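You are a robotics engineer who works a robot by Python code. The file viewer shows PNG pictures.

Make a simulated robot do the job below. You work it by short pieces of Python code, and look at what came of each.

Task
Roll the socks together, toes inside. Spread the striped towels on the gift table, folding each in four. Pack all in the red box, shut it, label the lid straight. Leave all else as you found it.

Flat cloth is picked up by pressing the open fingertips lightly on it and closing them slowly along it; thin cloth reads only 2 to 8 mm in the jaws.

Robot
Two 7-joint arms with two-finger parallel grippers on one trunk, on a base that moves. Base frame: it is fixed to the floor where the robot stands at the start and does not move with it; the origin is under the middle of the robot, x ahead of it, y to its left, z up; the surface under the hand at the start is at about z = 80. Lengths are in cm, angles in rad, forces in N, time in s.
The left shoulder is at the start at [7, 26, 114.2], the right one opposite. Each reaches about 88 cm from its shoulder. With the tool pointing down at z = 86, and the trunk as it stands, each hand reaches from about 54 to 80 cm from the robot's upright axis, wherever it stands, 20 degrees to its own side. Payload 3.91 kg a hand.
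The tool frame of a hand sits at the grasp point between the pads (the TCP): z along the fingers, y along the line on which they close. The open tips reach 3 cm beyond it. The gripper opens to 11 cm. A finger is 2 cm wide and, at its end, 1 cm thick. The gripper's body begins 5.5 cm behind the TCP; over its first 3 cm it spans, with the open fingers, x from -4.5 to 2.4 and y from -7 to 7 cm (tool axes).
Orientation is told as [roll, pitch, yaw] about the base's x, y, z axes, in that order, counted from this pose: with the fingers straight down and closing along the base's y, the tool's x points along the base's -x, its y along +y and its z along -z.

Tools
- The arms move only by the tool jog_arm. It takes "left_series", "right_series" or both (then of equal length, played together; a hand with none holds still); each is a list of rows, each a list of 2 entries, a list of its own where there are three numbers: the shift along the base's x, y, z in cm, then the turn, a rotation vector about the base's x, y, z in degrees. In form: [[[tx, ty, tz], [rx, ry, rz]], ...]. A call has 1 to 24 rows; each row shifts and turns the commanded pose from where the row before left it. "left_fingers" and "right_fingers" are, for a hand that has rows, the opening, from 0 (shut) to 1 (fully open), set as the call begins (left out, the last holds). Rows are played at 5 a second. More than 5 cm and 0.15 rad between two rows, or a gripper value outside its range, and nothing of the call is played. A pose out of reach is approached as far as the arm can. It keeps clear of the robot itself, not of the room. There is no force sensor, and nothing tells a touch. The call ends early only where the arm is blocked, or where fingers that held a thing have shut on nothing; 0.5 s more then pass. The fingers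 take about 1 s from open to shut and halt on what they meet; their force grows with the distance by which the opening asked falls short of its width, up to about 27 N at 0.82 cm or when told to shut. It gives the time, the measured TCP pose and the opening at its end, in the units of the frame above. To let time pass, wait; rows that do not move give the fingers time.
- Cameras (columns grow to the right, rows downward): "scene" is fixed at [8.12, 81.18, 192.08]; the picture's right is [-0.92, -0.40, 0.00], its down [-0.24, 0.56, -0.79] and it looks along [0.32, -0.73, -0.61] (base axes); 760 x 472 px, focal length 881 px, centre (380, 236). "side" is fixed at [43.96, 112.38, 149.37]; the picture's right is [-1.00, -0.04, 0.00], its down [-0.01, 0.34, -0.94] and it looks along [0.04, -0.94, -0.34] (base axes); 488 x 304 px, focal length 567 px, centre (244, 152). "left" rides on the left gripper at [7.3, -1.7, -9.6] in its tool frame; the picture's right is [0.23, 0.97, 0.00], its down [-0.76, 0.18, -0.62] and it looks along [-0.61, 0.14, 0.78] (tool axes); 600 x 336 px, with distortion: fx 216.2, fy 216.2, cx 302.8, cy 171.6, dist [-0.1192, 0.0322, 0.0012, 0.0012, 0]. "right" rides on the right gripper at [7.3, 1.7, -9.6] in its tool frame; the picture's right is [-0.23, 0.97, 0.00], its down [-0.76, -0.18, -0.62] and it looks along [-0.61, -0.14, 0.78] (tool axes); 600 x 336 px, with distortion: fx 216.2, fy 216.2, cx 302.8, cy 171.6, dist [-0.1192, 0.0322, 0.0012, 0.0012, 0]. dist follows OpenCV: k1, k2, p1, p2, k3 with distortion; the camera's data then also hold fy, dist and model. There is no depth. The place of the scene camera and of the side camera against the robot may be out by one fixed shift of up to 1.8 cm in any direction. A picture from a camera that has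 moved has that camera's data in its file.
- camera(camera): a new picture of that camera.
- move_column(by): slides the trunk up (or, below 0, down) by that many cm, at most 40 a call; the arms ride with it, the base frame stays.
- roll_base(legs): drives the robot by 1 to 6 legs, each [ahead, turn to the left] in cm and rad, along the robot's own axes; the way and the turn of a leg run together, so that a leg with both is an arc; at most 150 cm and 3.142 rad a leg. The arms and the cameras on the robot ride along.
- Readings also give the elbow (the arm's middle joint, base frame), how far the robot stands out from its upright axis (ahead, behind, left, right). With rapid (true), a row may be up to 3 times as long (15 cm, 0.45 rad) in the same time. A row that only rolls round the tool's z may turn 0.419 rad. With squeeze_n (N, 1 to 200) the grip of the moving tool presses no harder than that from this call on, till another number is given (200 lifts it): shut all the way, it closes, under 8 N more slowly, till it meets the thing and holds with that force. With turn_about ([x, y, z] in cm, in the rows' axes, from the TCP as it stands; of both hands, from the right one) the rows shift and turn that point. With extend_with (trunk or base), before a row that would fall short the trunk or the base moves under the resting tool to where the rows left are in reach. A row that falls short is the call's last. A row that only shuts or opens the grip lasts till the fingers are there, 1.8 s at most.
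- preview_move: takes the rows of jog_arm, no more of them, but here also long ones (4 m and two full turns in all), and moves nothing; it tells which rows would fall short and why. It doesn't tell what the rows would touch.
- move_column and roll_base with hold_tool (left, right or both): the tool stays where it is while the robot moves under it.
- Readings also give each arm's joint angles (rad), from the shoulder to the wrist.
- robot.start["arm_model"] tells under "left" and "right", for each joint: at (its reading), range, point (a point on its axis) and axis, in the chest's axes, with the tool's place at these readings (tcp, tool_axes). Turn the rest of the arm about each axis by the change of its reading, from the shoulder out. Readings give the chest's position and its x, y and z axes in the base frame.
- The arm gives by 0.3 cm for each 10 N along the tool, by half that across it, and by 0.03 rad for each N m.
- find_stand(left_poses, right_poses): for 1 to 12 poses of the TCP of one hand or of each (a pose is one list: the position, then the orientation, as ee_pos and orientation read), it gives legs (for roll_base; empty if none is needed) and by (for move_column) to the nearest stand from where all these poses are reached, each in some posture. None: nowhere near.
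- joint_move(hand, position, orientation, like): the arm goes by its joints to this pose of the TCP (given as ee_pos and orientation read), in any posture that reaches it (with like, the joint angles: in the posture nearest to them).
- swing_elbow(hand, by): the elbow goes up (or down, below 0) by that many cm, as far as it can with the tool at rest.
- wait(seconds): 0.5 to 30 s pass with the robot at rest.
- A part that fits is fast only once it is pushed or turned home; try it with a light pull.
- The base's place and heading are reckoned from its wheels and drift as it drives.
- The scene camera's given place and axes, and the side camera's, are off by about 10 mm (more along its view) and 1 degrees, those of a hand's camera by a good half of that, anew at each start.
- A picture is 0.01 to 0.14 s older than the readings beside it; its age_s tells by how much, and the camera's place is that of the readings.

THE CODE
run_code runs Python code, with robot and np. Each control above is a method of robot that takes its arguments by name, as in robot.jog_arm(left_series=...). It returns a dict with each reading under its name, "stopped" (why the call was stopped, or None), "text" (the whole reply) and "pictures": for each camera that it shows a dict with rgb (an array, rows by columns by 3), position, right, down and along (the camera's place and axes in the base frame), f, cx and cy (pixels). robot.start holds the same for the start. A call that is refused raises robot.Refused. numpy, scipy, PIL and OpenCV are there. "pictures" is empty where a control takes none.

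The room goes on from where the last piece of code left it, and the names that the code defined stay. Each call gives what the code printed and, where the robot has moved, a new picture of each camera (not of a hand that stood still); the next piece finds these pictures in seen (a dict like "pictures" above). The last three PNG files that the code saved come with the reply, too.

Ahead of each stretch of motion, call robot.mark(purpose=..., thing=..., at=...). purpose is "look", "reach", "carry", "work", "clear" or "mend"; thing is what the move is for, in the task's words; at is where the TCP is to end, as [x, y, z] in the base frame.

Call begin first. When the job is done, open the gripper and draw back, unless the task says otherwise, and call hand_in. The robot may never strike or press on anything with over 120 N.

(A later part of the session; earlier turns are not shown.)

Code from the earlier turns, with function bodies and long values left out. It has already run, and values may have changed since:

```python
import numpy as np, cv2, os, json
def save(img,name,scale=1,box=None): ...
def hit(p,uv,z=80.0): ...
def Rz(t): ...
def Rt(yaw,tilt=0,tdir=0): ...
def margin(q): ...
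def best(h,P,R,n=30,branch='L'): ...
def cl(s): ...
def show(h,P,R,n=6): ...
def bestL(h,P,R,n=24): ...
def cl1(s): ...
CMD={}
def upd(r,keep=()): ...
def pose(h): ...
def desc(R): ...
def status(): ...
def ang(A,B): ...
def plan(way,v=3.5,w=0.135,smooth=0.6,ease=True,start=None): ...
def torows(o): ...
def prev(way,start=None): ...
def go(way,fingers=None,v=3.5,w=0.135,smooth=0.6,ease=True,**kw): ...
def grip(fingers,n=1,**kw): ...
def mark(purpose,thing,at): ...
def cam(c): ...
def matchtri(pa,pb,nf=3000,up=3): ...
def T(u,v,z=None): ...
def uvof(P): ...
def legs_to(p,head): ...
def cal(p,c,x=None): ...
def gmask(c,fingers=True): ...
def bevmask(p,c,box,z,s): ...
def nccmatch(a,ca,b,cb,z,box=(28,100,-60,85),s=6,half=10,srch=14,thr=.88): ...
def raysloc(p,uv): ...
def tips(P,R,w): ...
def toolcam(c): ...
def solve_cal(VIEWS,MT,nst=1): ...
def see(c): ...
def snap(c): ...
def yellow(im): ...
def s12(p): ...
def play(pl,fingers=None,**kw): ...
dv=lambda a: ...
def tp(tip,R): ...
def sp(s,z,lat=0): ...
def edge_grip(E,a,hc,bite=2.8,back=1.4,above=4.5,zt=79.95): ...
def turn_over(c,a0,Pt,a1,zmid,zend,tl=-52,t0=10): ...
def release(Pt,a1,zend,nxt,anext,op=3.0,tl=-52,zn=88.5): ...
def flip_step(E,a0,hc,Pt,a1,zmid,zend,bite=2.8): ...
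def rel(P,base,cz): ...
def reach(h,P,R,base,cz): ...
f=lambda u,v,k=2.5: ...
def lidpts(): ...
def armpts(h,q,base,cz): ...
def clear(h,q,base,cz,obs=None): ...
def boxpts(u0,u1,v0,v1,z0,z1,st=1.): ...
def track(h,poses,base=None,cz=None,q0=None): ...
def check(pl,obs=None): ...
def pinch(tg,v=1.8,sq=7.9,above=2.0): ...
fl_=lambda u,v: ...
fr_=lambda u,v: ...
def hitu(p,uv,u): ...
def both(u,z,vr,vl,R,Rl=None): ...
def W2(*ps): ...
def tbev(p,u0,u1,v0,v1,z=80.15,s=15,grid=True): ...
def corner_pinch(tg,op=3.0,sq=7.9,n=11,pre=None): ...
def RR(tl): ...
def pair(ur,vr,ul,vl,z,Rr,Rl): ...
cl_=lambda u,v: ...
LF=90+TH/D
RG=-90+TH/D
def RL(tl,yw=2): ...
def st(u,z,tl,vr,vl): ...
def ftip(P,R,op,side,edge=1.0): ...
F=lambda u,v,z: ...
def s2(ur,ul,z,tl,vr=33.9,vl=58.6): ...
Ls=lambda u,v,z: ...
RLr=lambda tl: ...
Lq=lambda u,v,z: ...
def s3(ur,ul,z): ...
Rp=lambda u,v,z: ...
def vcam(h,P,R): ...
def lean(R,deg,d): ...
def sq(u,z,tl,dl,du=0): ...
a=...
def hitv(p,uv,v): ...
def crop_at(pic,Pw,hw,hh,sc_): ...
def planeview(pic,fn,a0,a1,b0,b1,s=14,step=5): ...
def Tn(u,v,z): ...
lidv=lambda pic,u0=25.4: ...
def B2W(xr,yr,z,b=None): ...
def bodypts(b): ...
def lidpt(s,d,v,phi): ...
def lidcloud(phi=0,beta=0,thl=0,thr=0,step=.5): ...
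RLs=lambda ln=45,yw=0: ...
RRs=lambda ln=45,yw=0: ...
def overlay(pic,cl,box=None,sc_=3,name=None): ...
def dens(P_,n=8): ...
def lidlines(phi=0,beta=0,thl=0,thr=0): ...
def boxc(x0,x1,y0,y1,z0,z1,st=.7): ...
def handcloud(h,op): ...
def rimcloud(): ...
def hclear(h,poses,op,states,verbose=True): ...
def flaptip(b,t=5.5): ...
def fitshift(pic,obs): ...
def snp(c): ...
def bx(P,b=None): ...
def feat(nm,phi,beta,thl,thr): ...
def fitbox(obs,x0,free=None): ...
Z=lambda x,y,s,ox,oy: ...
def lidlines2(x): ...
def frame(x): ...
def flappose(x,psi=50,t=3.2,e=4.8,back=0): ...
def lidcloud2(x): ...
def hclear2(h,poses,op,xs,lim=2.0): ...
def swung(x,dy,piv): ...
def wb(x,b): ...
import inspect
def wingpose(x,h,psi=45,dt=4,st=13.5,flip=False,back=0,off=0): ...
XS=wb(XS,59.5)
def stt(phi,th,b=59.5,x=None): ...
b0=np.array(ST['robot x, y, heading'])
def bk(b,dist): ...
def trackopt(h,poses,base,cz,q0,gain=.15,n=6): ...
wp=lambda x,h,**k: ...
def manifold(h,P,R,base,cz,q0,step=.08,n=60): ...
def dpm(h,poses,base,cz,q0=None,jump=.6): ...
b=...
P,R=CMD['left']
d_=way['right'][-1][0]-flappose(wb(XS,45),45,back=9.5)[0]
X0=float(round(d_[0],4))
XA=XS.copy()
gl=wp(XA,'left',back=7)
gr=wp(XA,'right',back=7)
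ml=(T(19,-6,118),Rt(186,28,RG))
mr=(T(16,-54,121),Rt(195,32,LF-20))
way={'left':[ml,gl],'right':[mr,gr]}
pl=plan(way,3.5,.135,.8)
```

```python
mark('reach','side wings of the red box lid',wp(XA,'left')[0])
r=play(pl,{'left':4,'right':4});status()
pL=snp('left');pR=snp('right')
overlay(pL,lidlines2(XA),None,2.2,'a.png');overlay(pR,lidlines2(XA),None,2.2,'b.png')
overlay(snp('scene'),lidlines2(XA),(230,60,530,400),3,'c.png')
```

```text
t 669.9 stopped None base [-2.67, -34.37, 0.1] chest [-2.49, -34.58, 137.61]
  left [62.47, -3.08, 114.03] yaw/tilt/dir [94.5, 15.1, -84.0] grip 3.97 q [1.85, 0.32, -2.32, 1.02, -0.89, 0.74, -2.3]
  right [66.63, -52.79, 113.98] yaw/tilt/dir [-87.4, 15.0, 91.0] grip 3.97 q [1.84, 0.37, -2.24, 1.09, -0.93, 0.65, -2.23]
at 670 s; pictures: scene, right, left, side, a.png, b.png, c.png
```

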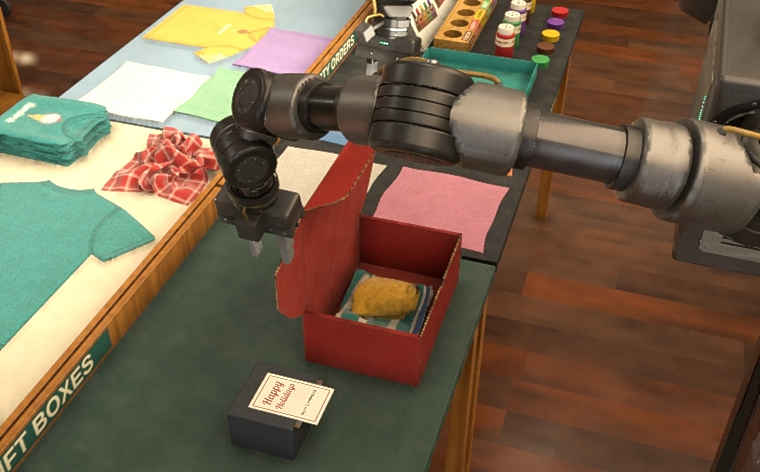

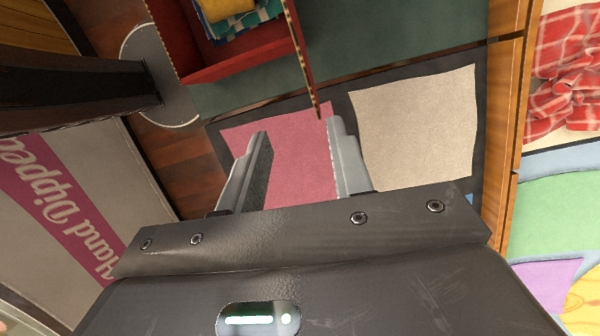

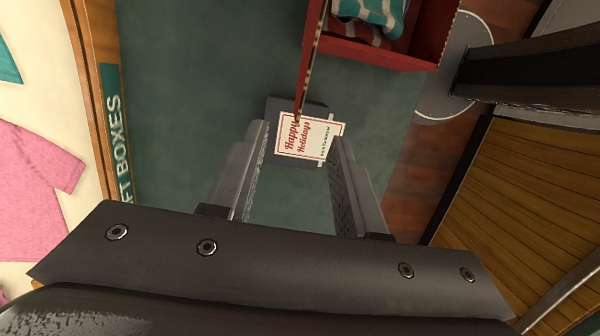

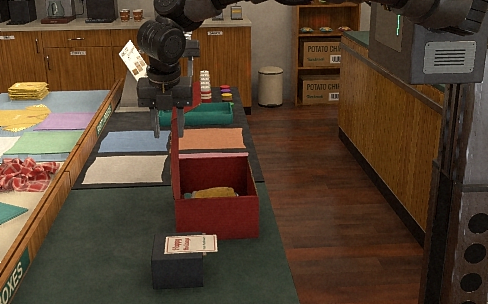

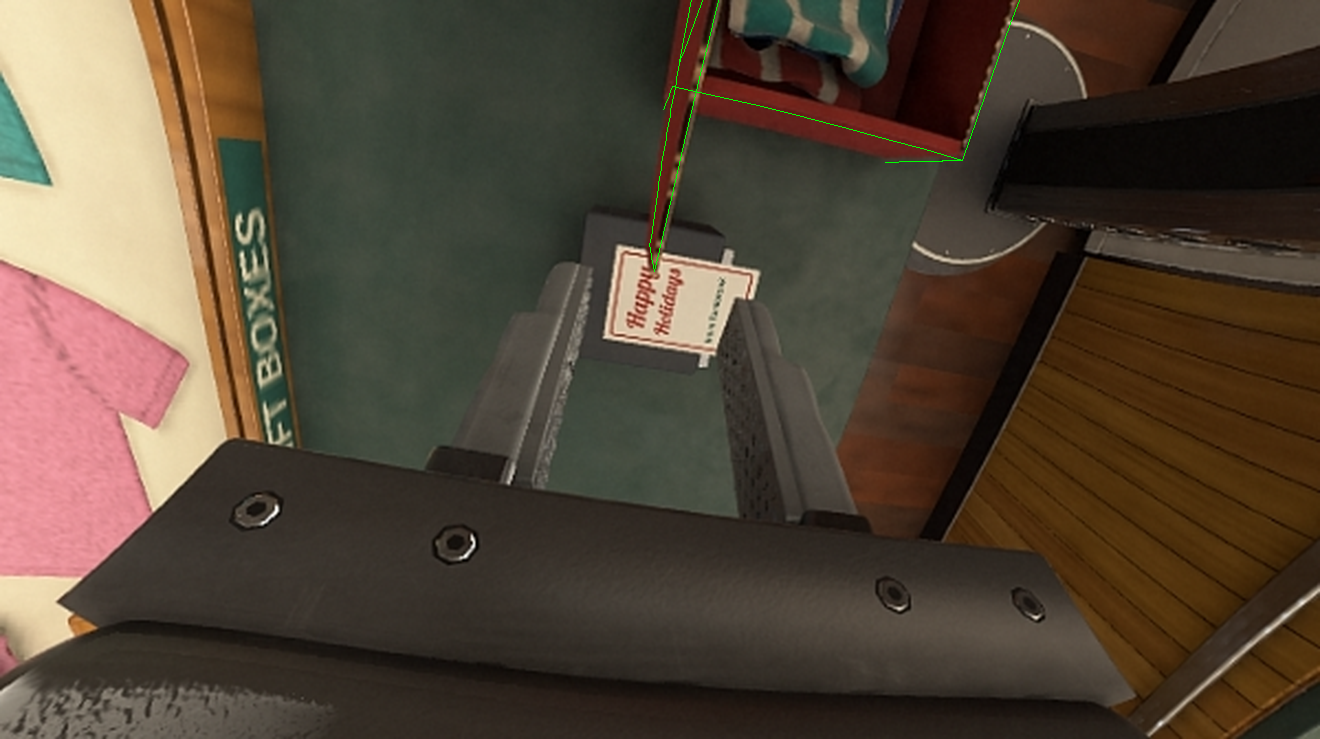

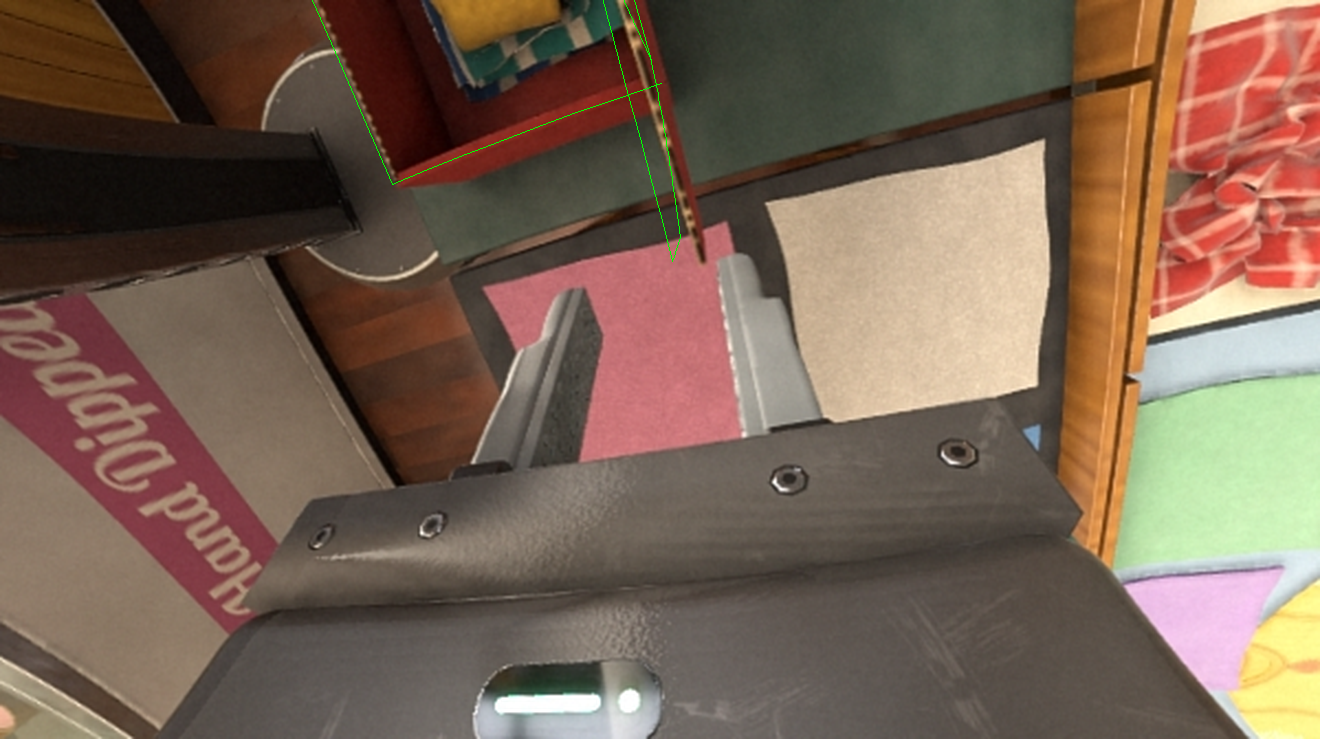

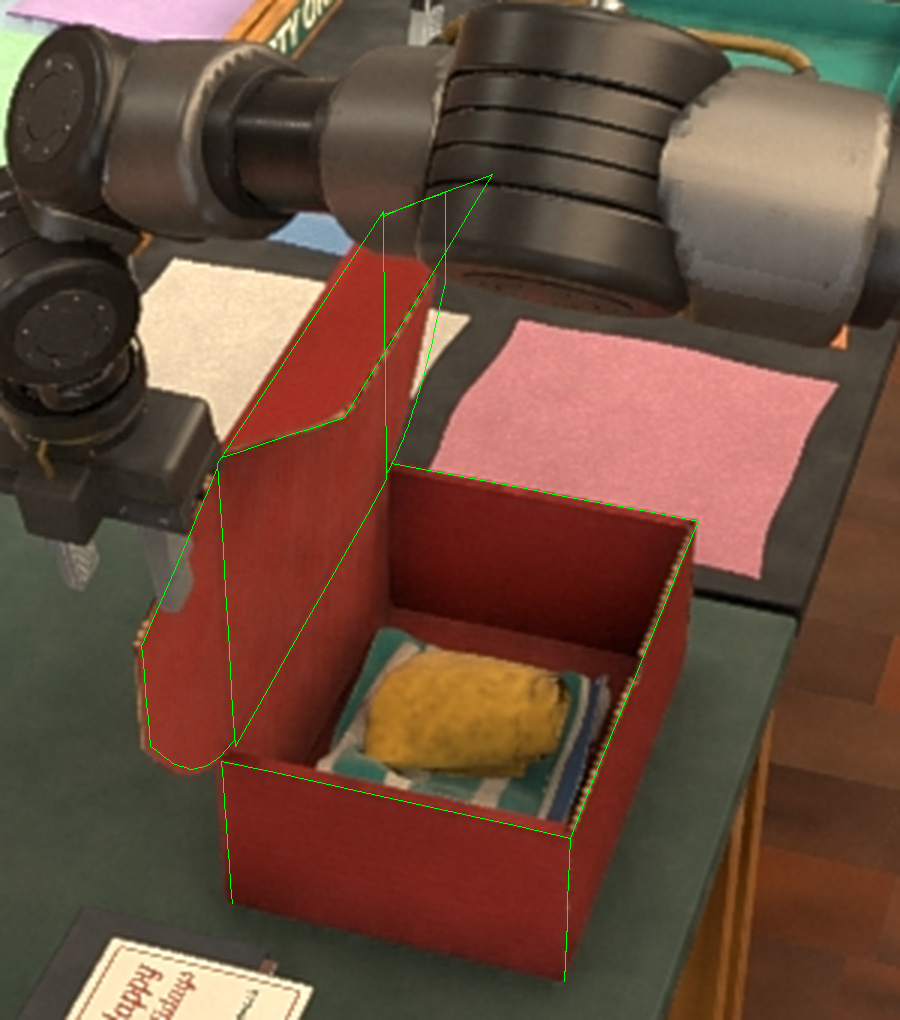

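```python
z2=lambda x,y:(x/2.2-.5,y/2.2-.5)
XA=fitbox([(pL,'wL',z2(653,271)),(pL,'FLt',z2(963,160)),(pR,'wR',z2(702,263)),(pR,'FRt',z2(393,185))],XS,[0,1,2,5,6])
overlay(pL,lidlines2(XA),(250,0,480,170),5,'a.png');overlay(pR,lidlines2(XA),(140,0,370,170),5,'b.png')
def st2(phi,f,x=None,th=92):
    y=(XA if x is None else x).copy();y[3]=phi;y[5:7]=y[5:7]+(th-y[5:7])*f;return y
xs=[st2(XA[3],f) for f in np.linspace(0,1,10)]+[st2(p,1) for p in np.linspace(0,45,7)[1:]]
way={h:[wp(x,h) for x in xs] for h in ('left','right')}
t=prev(way)
```

```text
du dv yaw phi beta thl thr [-0.  -0.1 -0.2  0.3 59.5 -1.  -2.7] res [('wL', 0.1), ('FLt', 0.1), ('wR', 0.2), ('FRt', 0.1)]
preview: left hand would fall short: row 16 (row 16: joint 3, 5 at its end (1 is at the shoulder); short by 2.3 cm and 0.122 rad; another posture of the arm reaches the last pose; with extend_with the robot looks for a place from which the rows are in reach)
right hand would fall short: row 16 (row 16: joint 3, 5 at its end (1 is at the shoulder); short by 2.3 cm and 0.122 rad; another posture of the arm reaches the last pose; with extend_with the robot looks for a place from which the rows are in reach)
at 670 s; pictures: scene, side, a.png, b.png
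```

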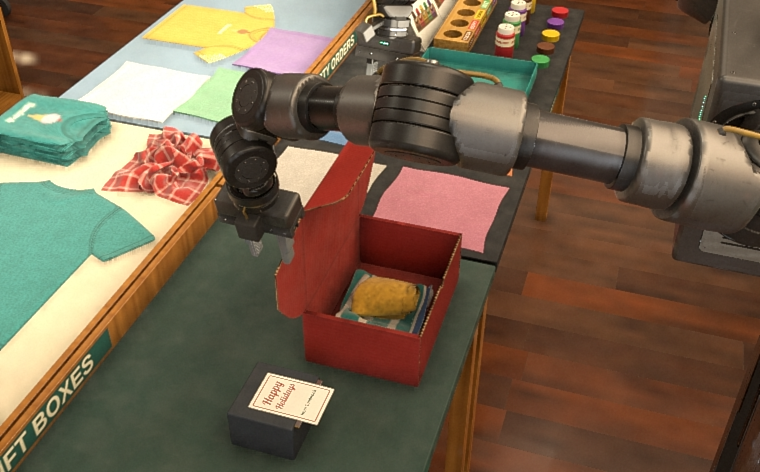

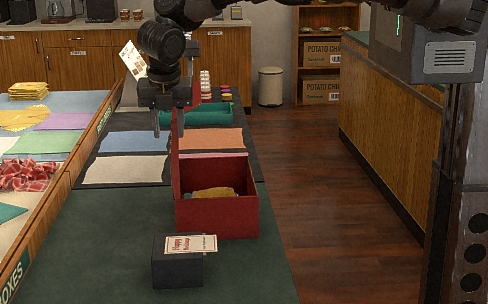

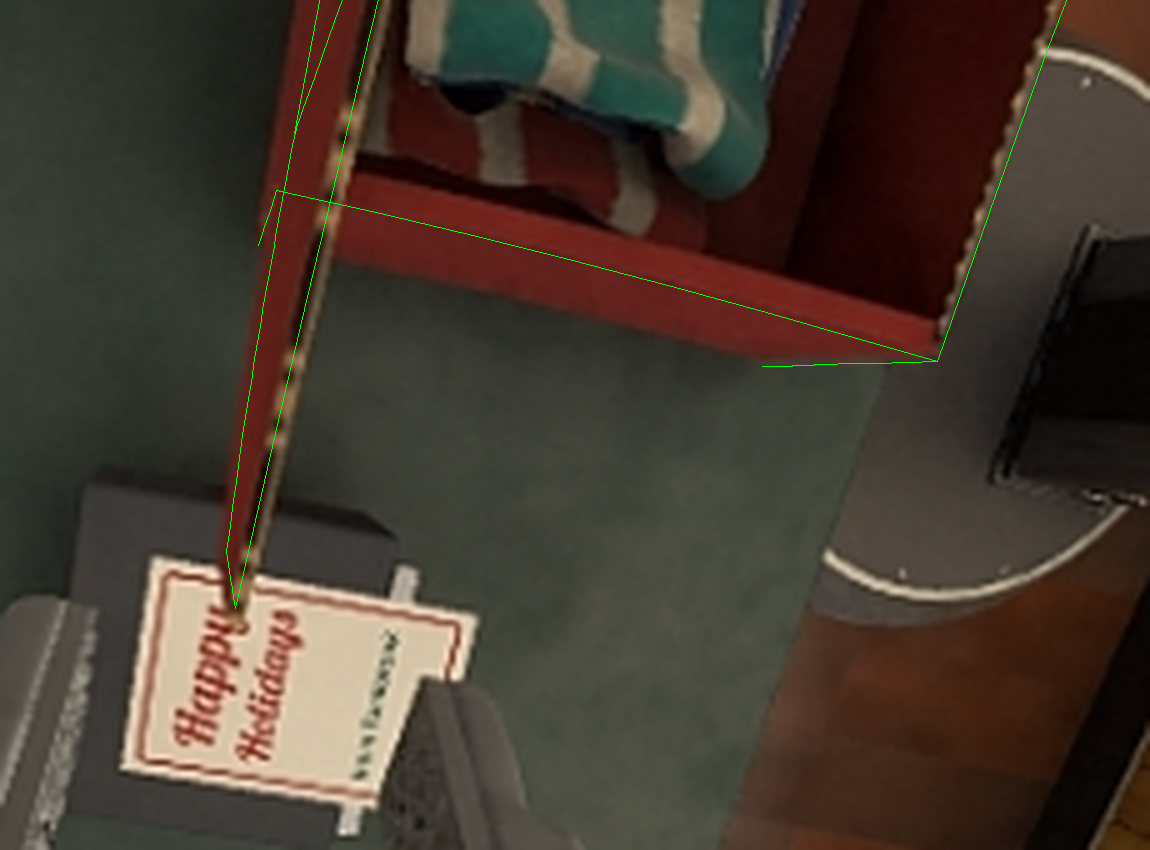

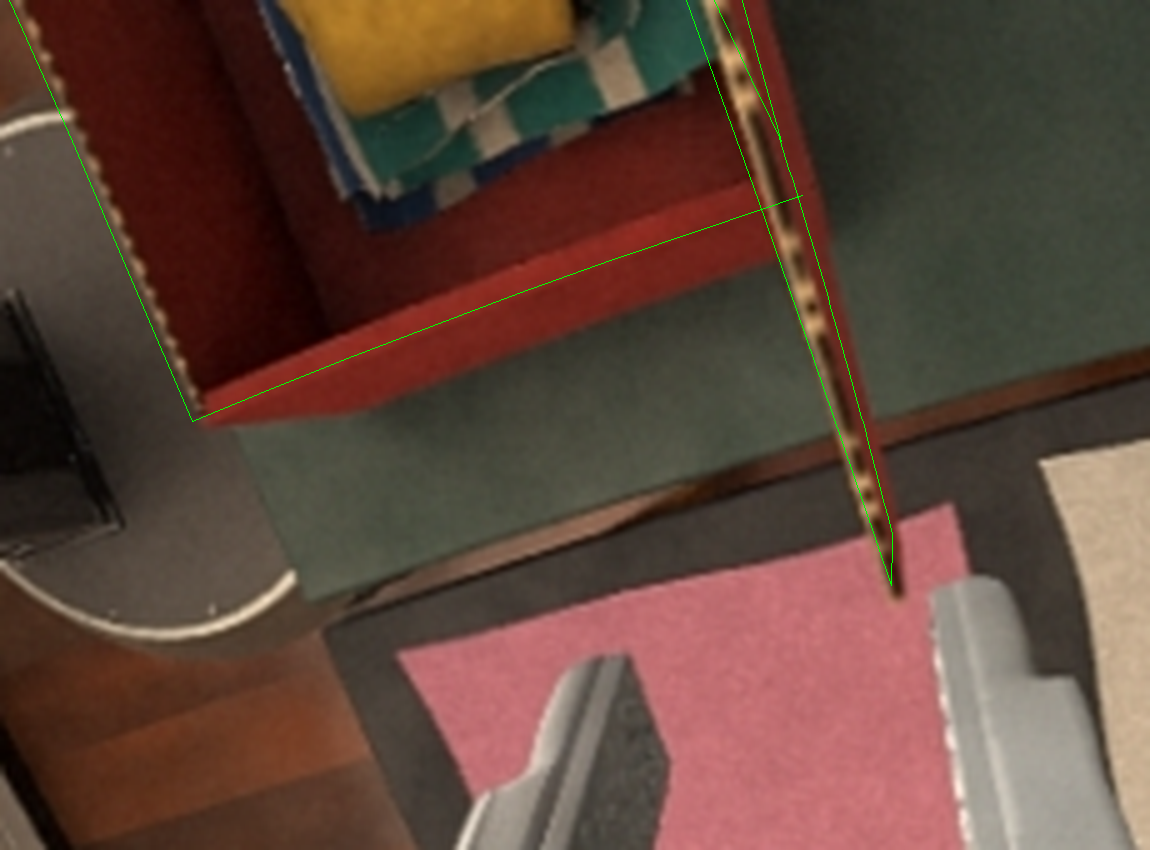

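```python
way={h:[wp(XA,h,back=3.5),wp(XA,h)] for h in ('left','right')}
r=go(way,fingers={'left':3,'right':3},v=2.5,smooth=.4)
r=grip({'left':0,'right':0},1,squeeze_n=200);status()
pL=snp('left');pR=snp('right')
overlay(pL,lidlines2(XA),(150,0,480,240),3,'a.png');overlay(pR,lidlines2(XA),(120,0,450,240),3,'b.png')
overlay(snp('scene'),lidlines2(XA),(200,100,480,400),3.5,'c.png')
```

```text
t 672.0 stopped None base [-2.67, -34.37, 0.1] chest [-2.48, -34.6, 137.76]
  left [62.63, -5.09, 107.21] yaw/tilt/dir [94.9, 15.0, -84.0] grip 0.23 q [1.72, 0.29, -2.3, 0.98, -0.82, 0.66, -2.26]
  right [67.54, -51.08, 107.18] yaw/tilt/dir [-81.5, 15.0, 98.0] grip 0.23 q [1.69, 0.28, -2.24, 0.9, -0.9, 0.67, -2.39]
at 672 s; pictures: scene, right, left, side, a.png, b.png, c.png
```

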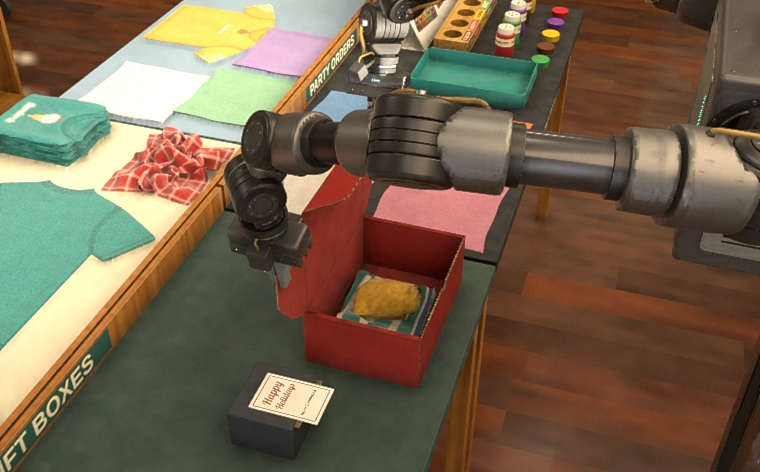

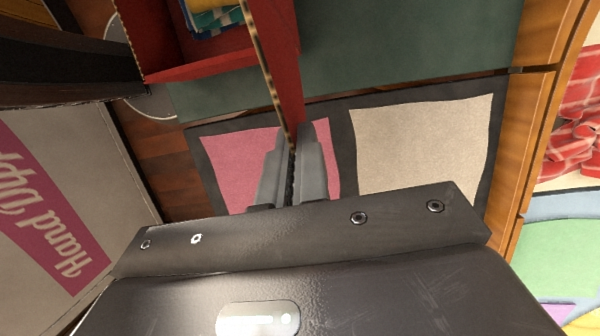

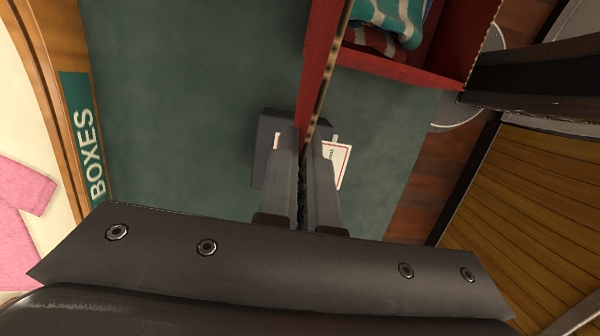

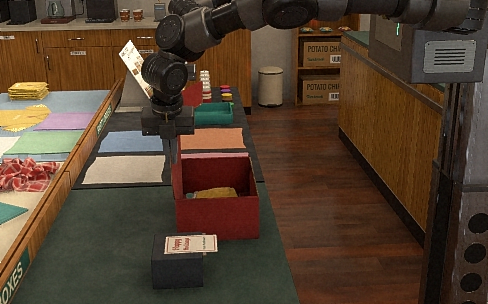

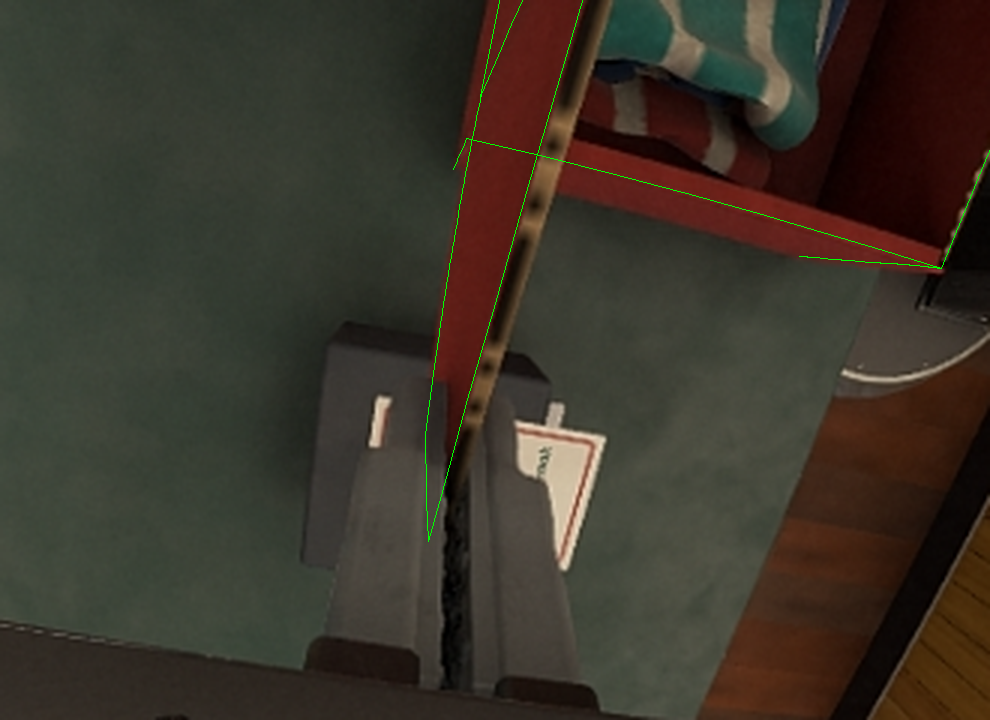

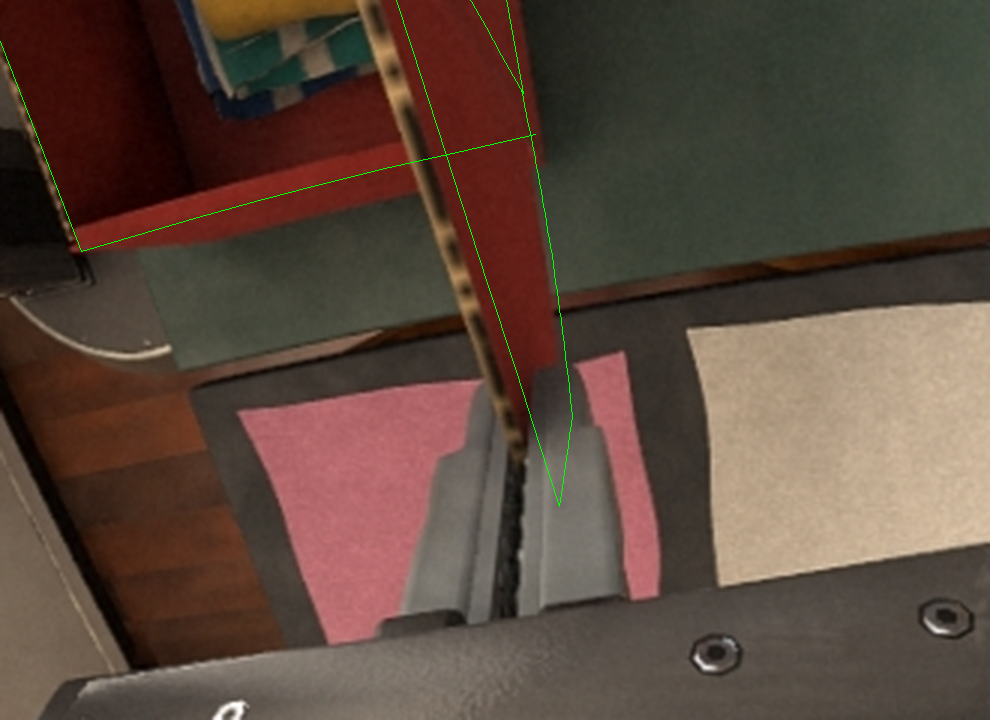

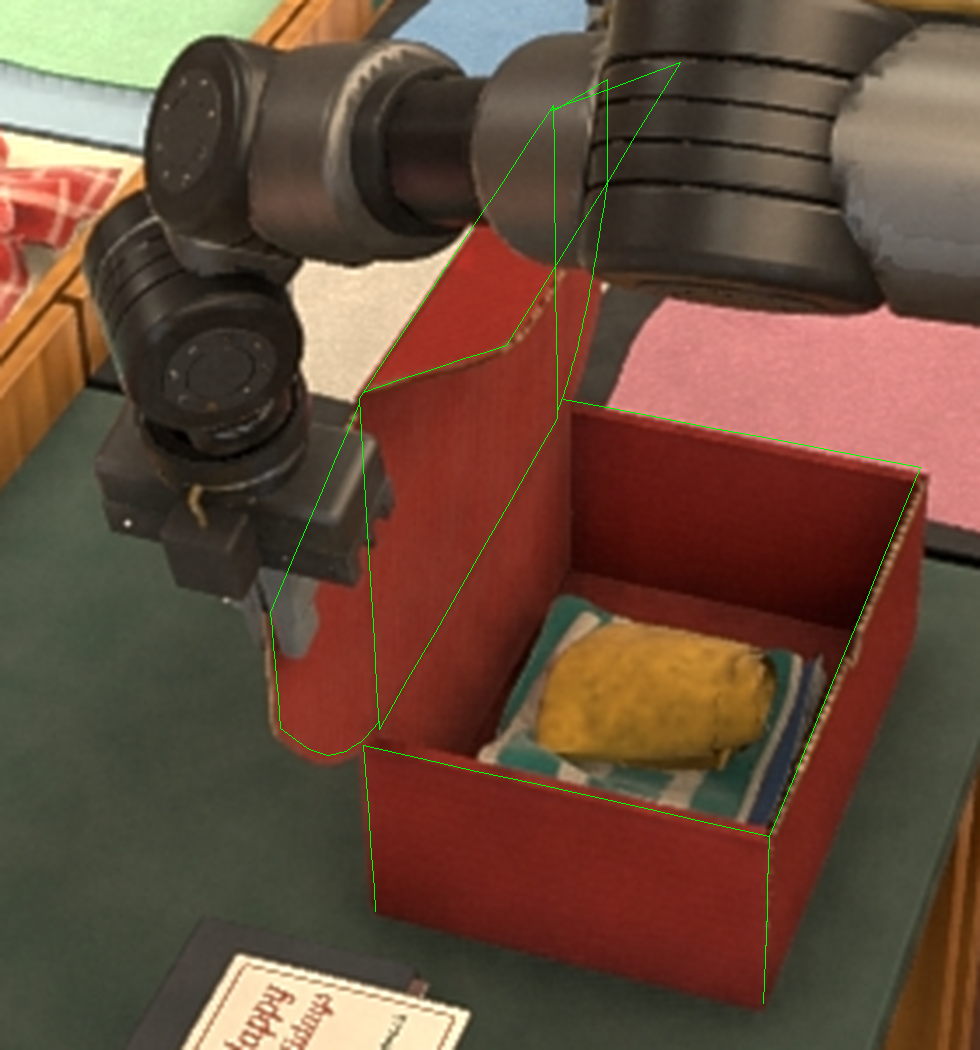

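```python
xs=[st2(XA[3],f) for f in np.linspace(0,.5,6)[1:]]
way={h:[wp(x,h) for x in xs] for h in ('left','right')}
mark('work','side wings of the red box lid',wp(st2(0,1),'left')[0])
r=go(way,fingers={'left':0,'right':0},v=2,w=.11,smooth=.3);status()
x=xs[-1]
def look3(x,bl=(100,0,500,260),br=(100,0,500,260),bs=(200,100,480,400)):
    global pL,pR,pS,pD
    pL=snp('left');pR=snp('right');pS=snp('scene');pD=snp('side');L=lidlines2(x)
    a=overlay(pL,L,bl,2.6);b=overlay(pR,L,br,2.6);save(np.vstack([a,b]),'a.png')
    overlay(pS,L,bs,3.5,'b.png');overlay(pD,L,(120,70,320,270),5,'c.png')
look3(x)
```

```text
t 674.7 stopped None base [-2.67, -34.37, 0.1] chest [-2.46, -34.6, 137.8]
  left [55.86, -8.58, 107.21] yaw/tilt/dir [141.2, 15.1, -37.0] grip 0.23 q [1.67, 0.52, -1.94, 1.57, -1.0, 0.0, -1.28]
  right [60.07, -49.1, 107.16] yaw/tilt/dir [-128.7, 15.0, 51.0] grip 0.23 q [1.65, 0.53, -1.9, 1.55, -1.03, 0.01, -1.34]
at 675 s; pictures: scene, right, left, side, a.png, b.png, c.png
```

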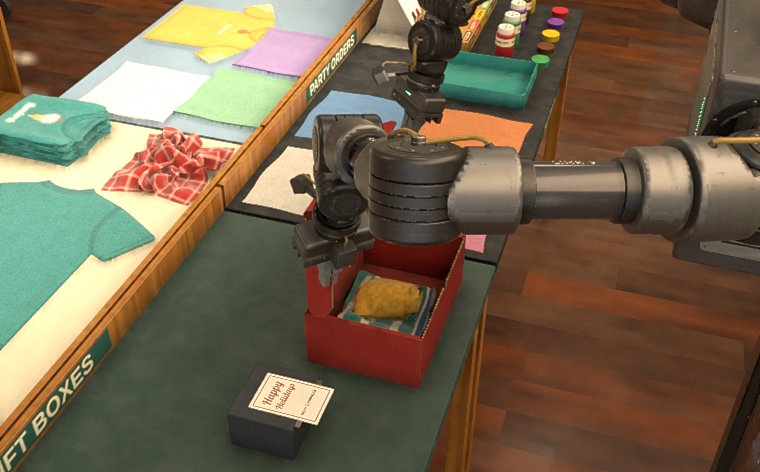

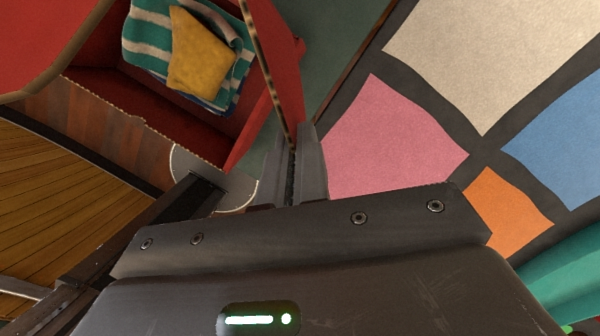

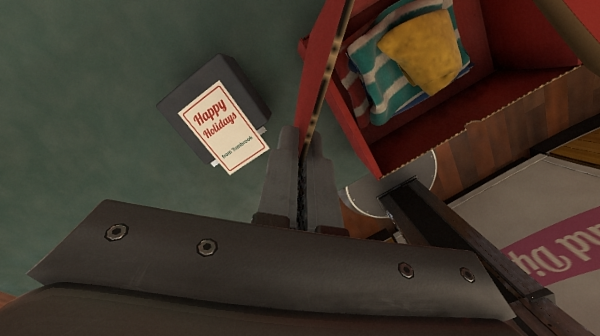

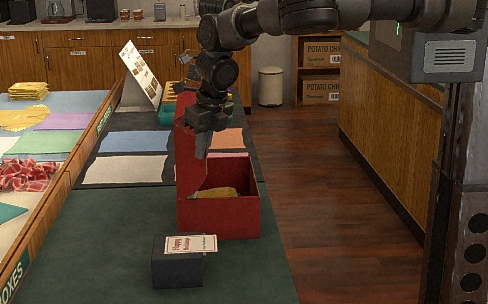

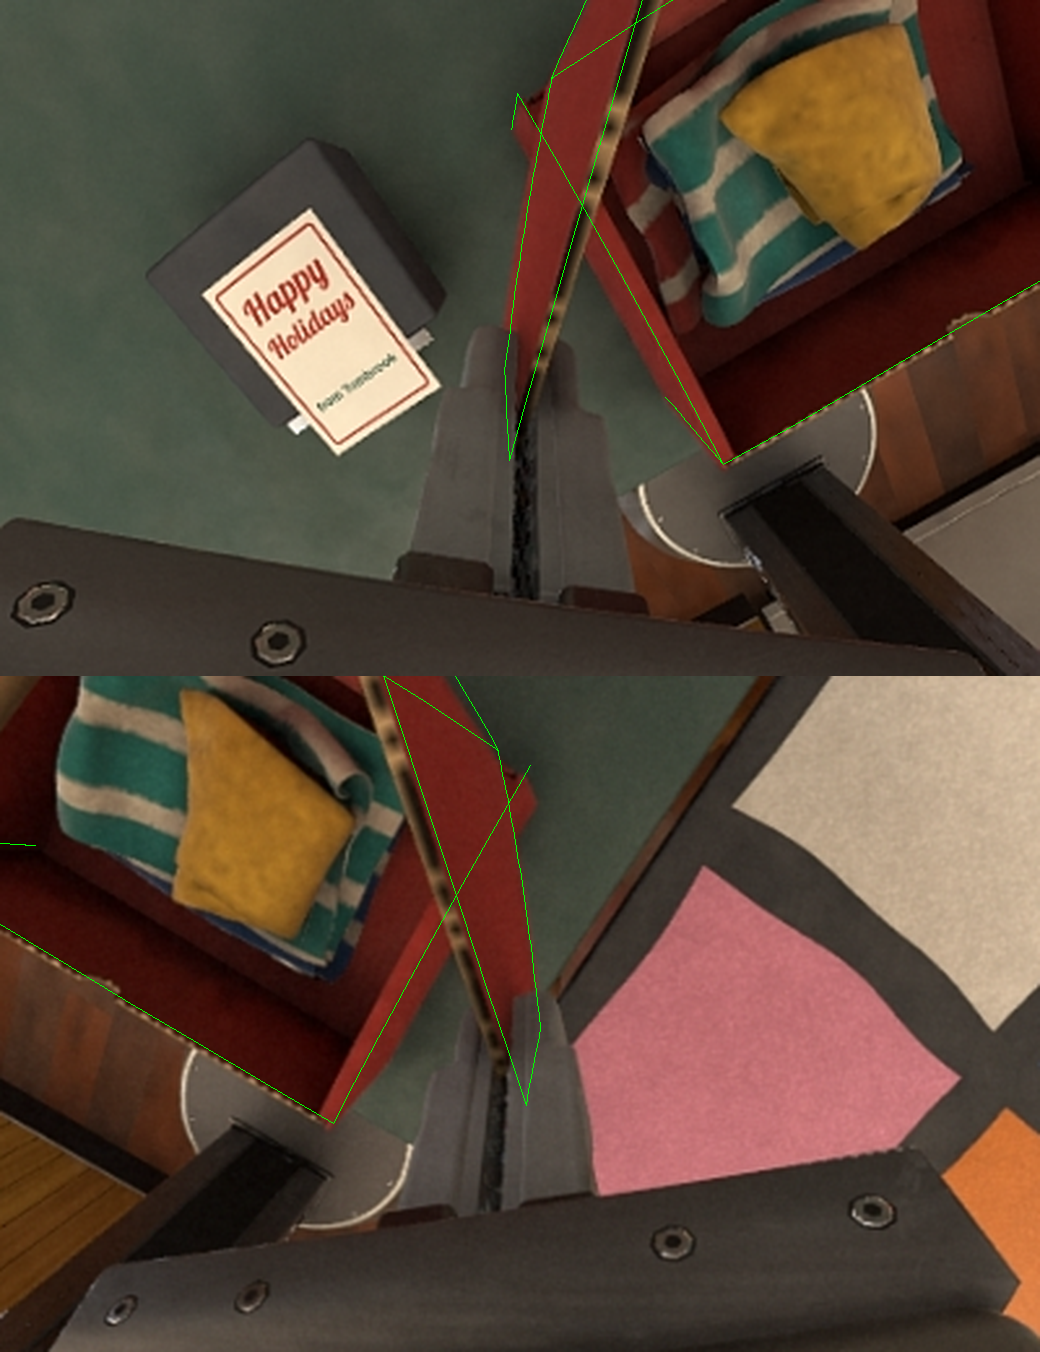

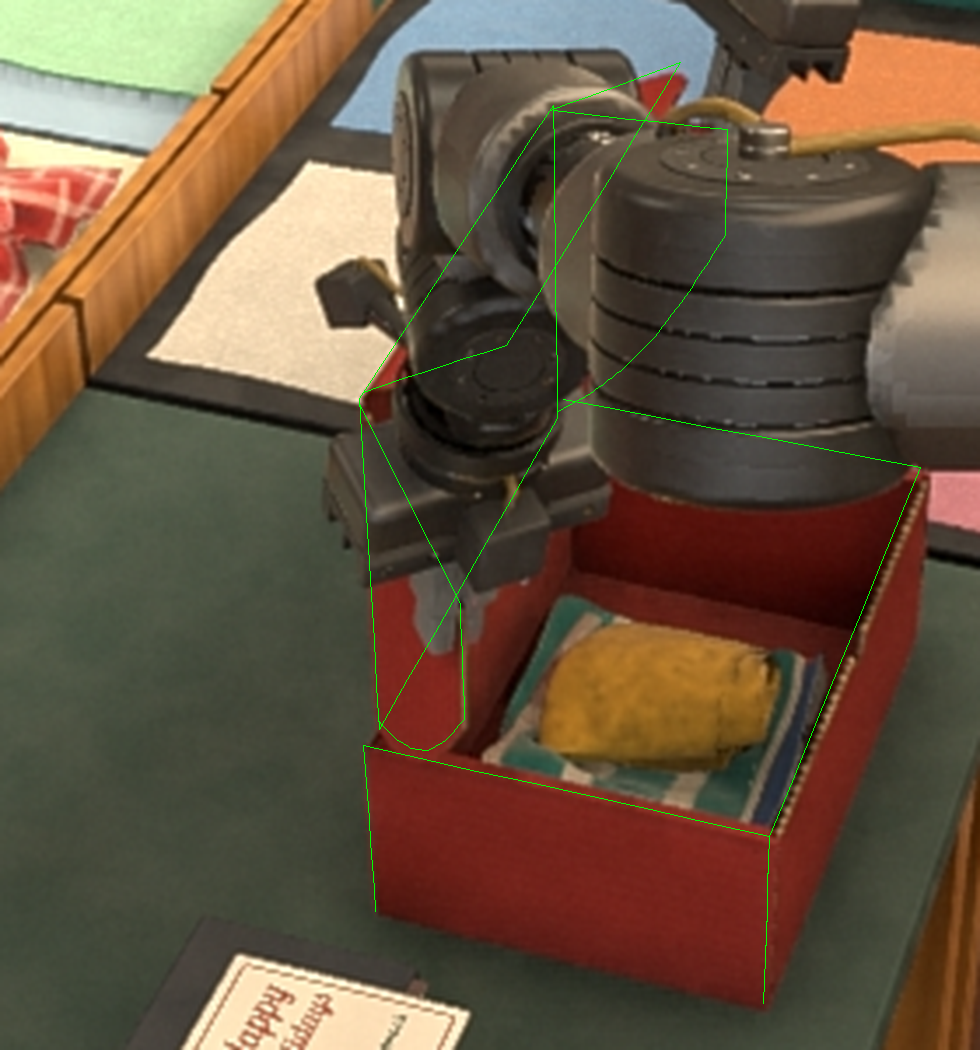

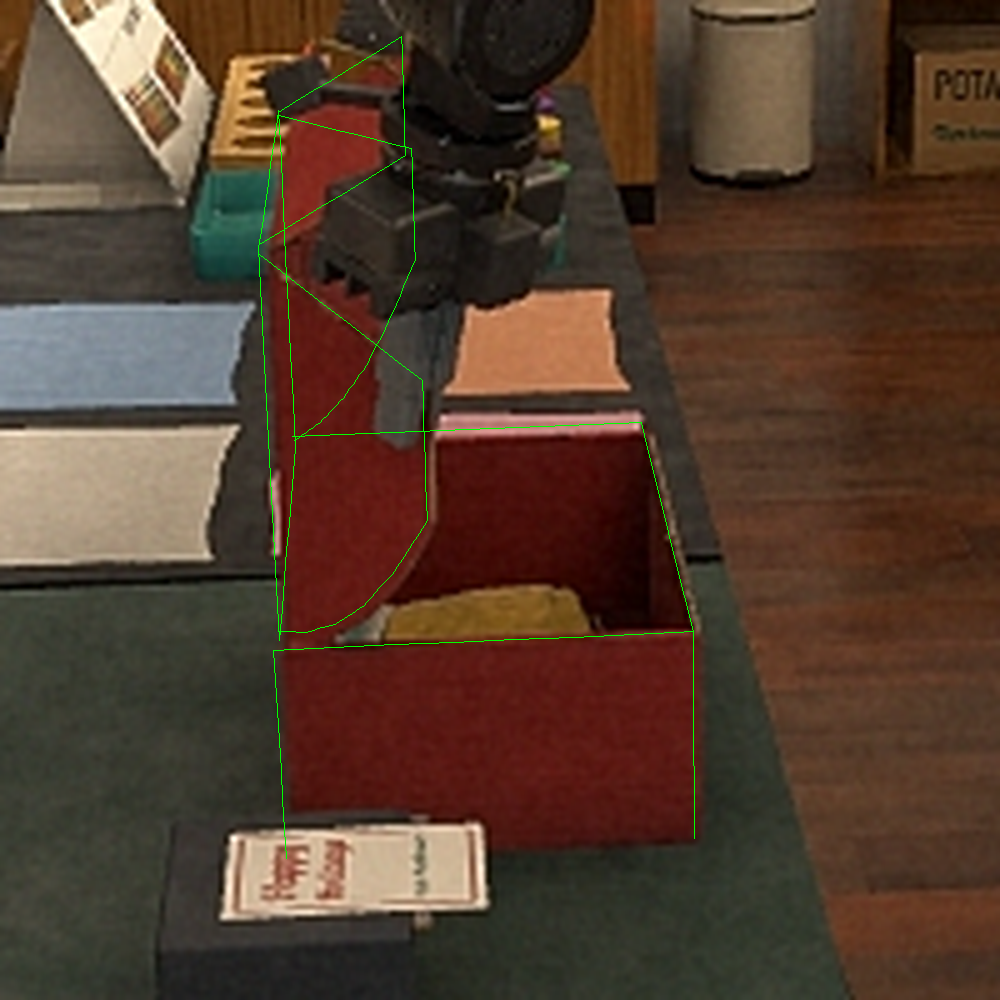

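```python
save(pL['rgb'],'a.png',6,(320,0,500,150));save(pR['rgb'],'b.png',6,(100,0,280,150));save(pS['rgb'],'c.png',8,(330,255,450,345))
```

```text
at 675 s; pictures: a.png, b.png, c.png
```

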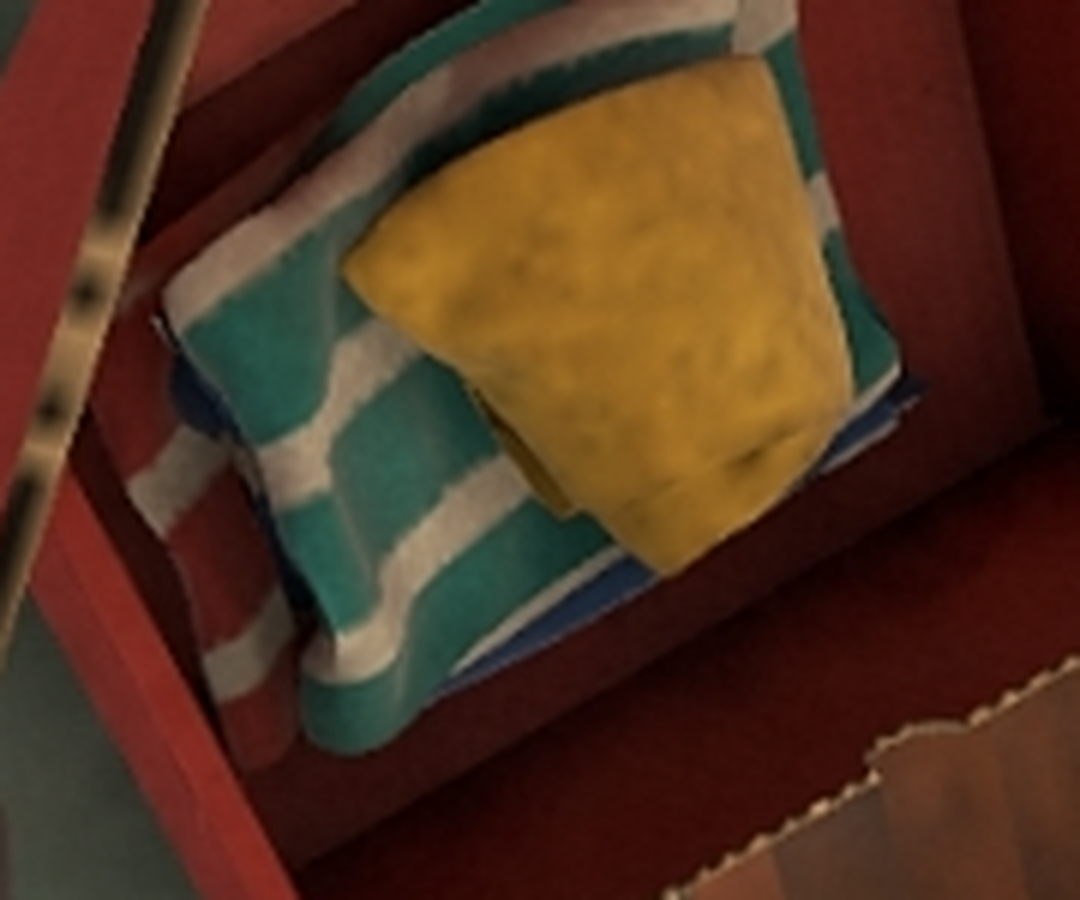

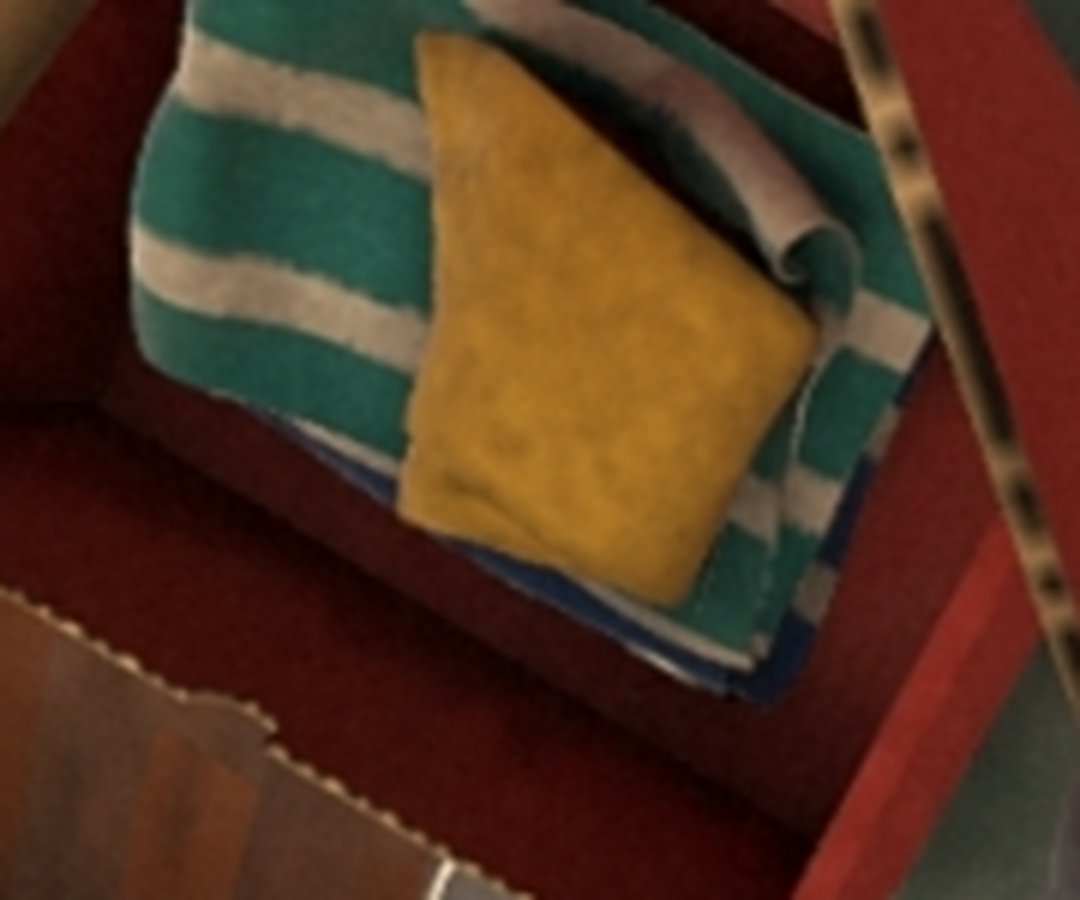

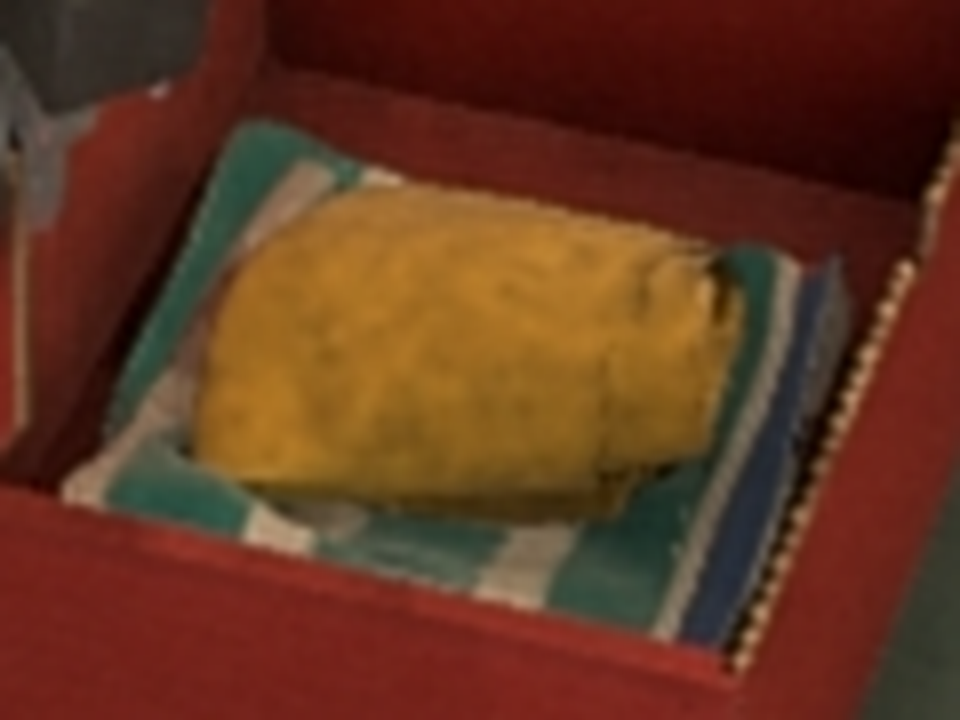

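```python
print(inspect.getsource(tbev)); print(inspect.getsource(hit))
zr=lambda x,y:(100+x/6-.5,y/6-.5)
for nm,xy,z in (('curl end',(790,280),84.8),('curl top',(815,225),85.6),('under corner',(930,325),83.5),('front right corner',(755,668),83.8),('curl mid',(650,80),85.3)):
    print(nm,uvof(hit(pR,*zr(*xy),z)).round(1) if True else 0)
a=tbev(pL,2,27,-47,-14,84.5,24);b=tbev(pR,2,27,-47,-14,84.5,24)
save(np.hstack([a,b]) if a.shape[0]>a.shape[1] else np.vstack([a,b]),'a.png')
```

```text
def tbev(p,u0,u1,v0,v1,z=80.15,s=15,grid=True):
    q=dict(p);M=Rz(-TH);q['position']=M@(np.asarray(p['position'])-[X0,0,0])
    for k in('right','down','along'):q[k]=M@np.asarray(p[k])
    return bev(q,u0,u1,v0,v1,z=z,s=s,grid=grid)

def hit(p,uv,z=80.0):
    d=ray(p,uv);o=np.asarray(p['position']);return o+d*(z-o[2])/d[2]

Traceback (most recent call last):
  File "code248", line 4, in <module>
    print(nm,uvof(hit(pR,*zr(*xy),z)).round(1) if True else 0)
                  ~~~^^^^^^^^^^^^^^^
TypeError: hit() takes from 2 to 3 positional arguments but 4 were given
at 675 s; pictures: none, as the robot has not moved
```

```python
for nm,xy,z in (('curl end',(790,280),84.8),('curl top',(815,225),85.6),('under corner',(930,325),83.5),('front right corner',(755,668),83.8),('curl mid',(650,80),85.3)):
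    print(nm,uvof(hit(pR,zr(*xy),z)).round(1))
a=np.array(tbev(pL,2,27,-47,-14,84.5,22));b=np.array(tbev(pR,2,27,-47,-14,84.5,22))
save(np.hstack([a,b]),'a.png')
```

```text
curl end [ 18.9 -36.6  84.8]
curl top [ 20.3 -36.9  85.6]
under corner [ 19.6 -39.7  83.5]
front right corner [  9.5 -39.7  83.8]
curl mid [ 21.1 -31.8  85.3]
at 675 s; pictures: a.png
```

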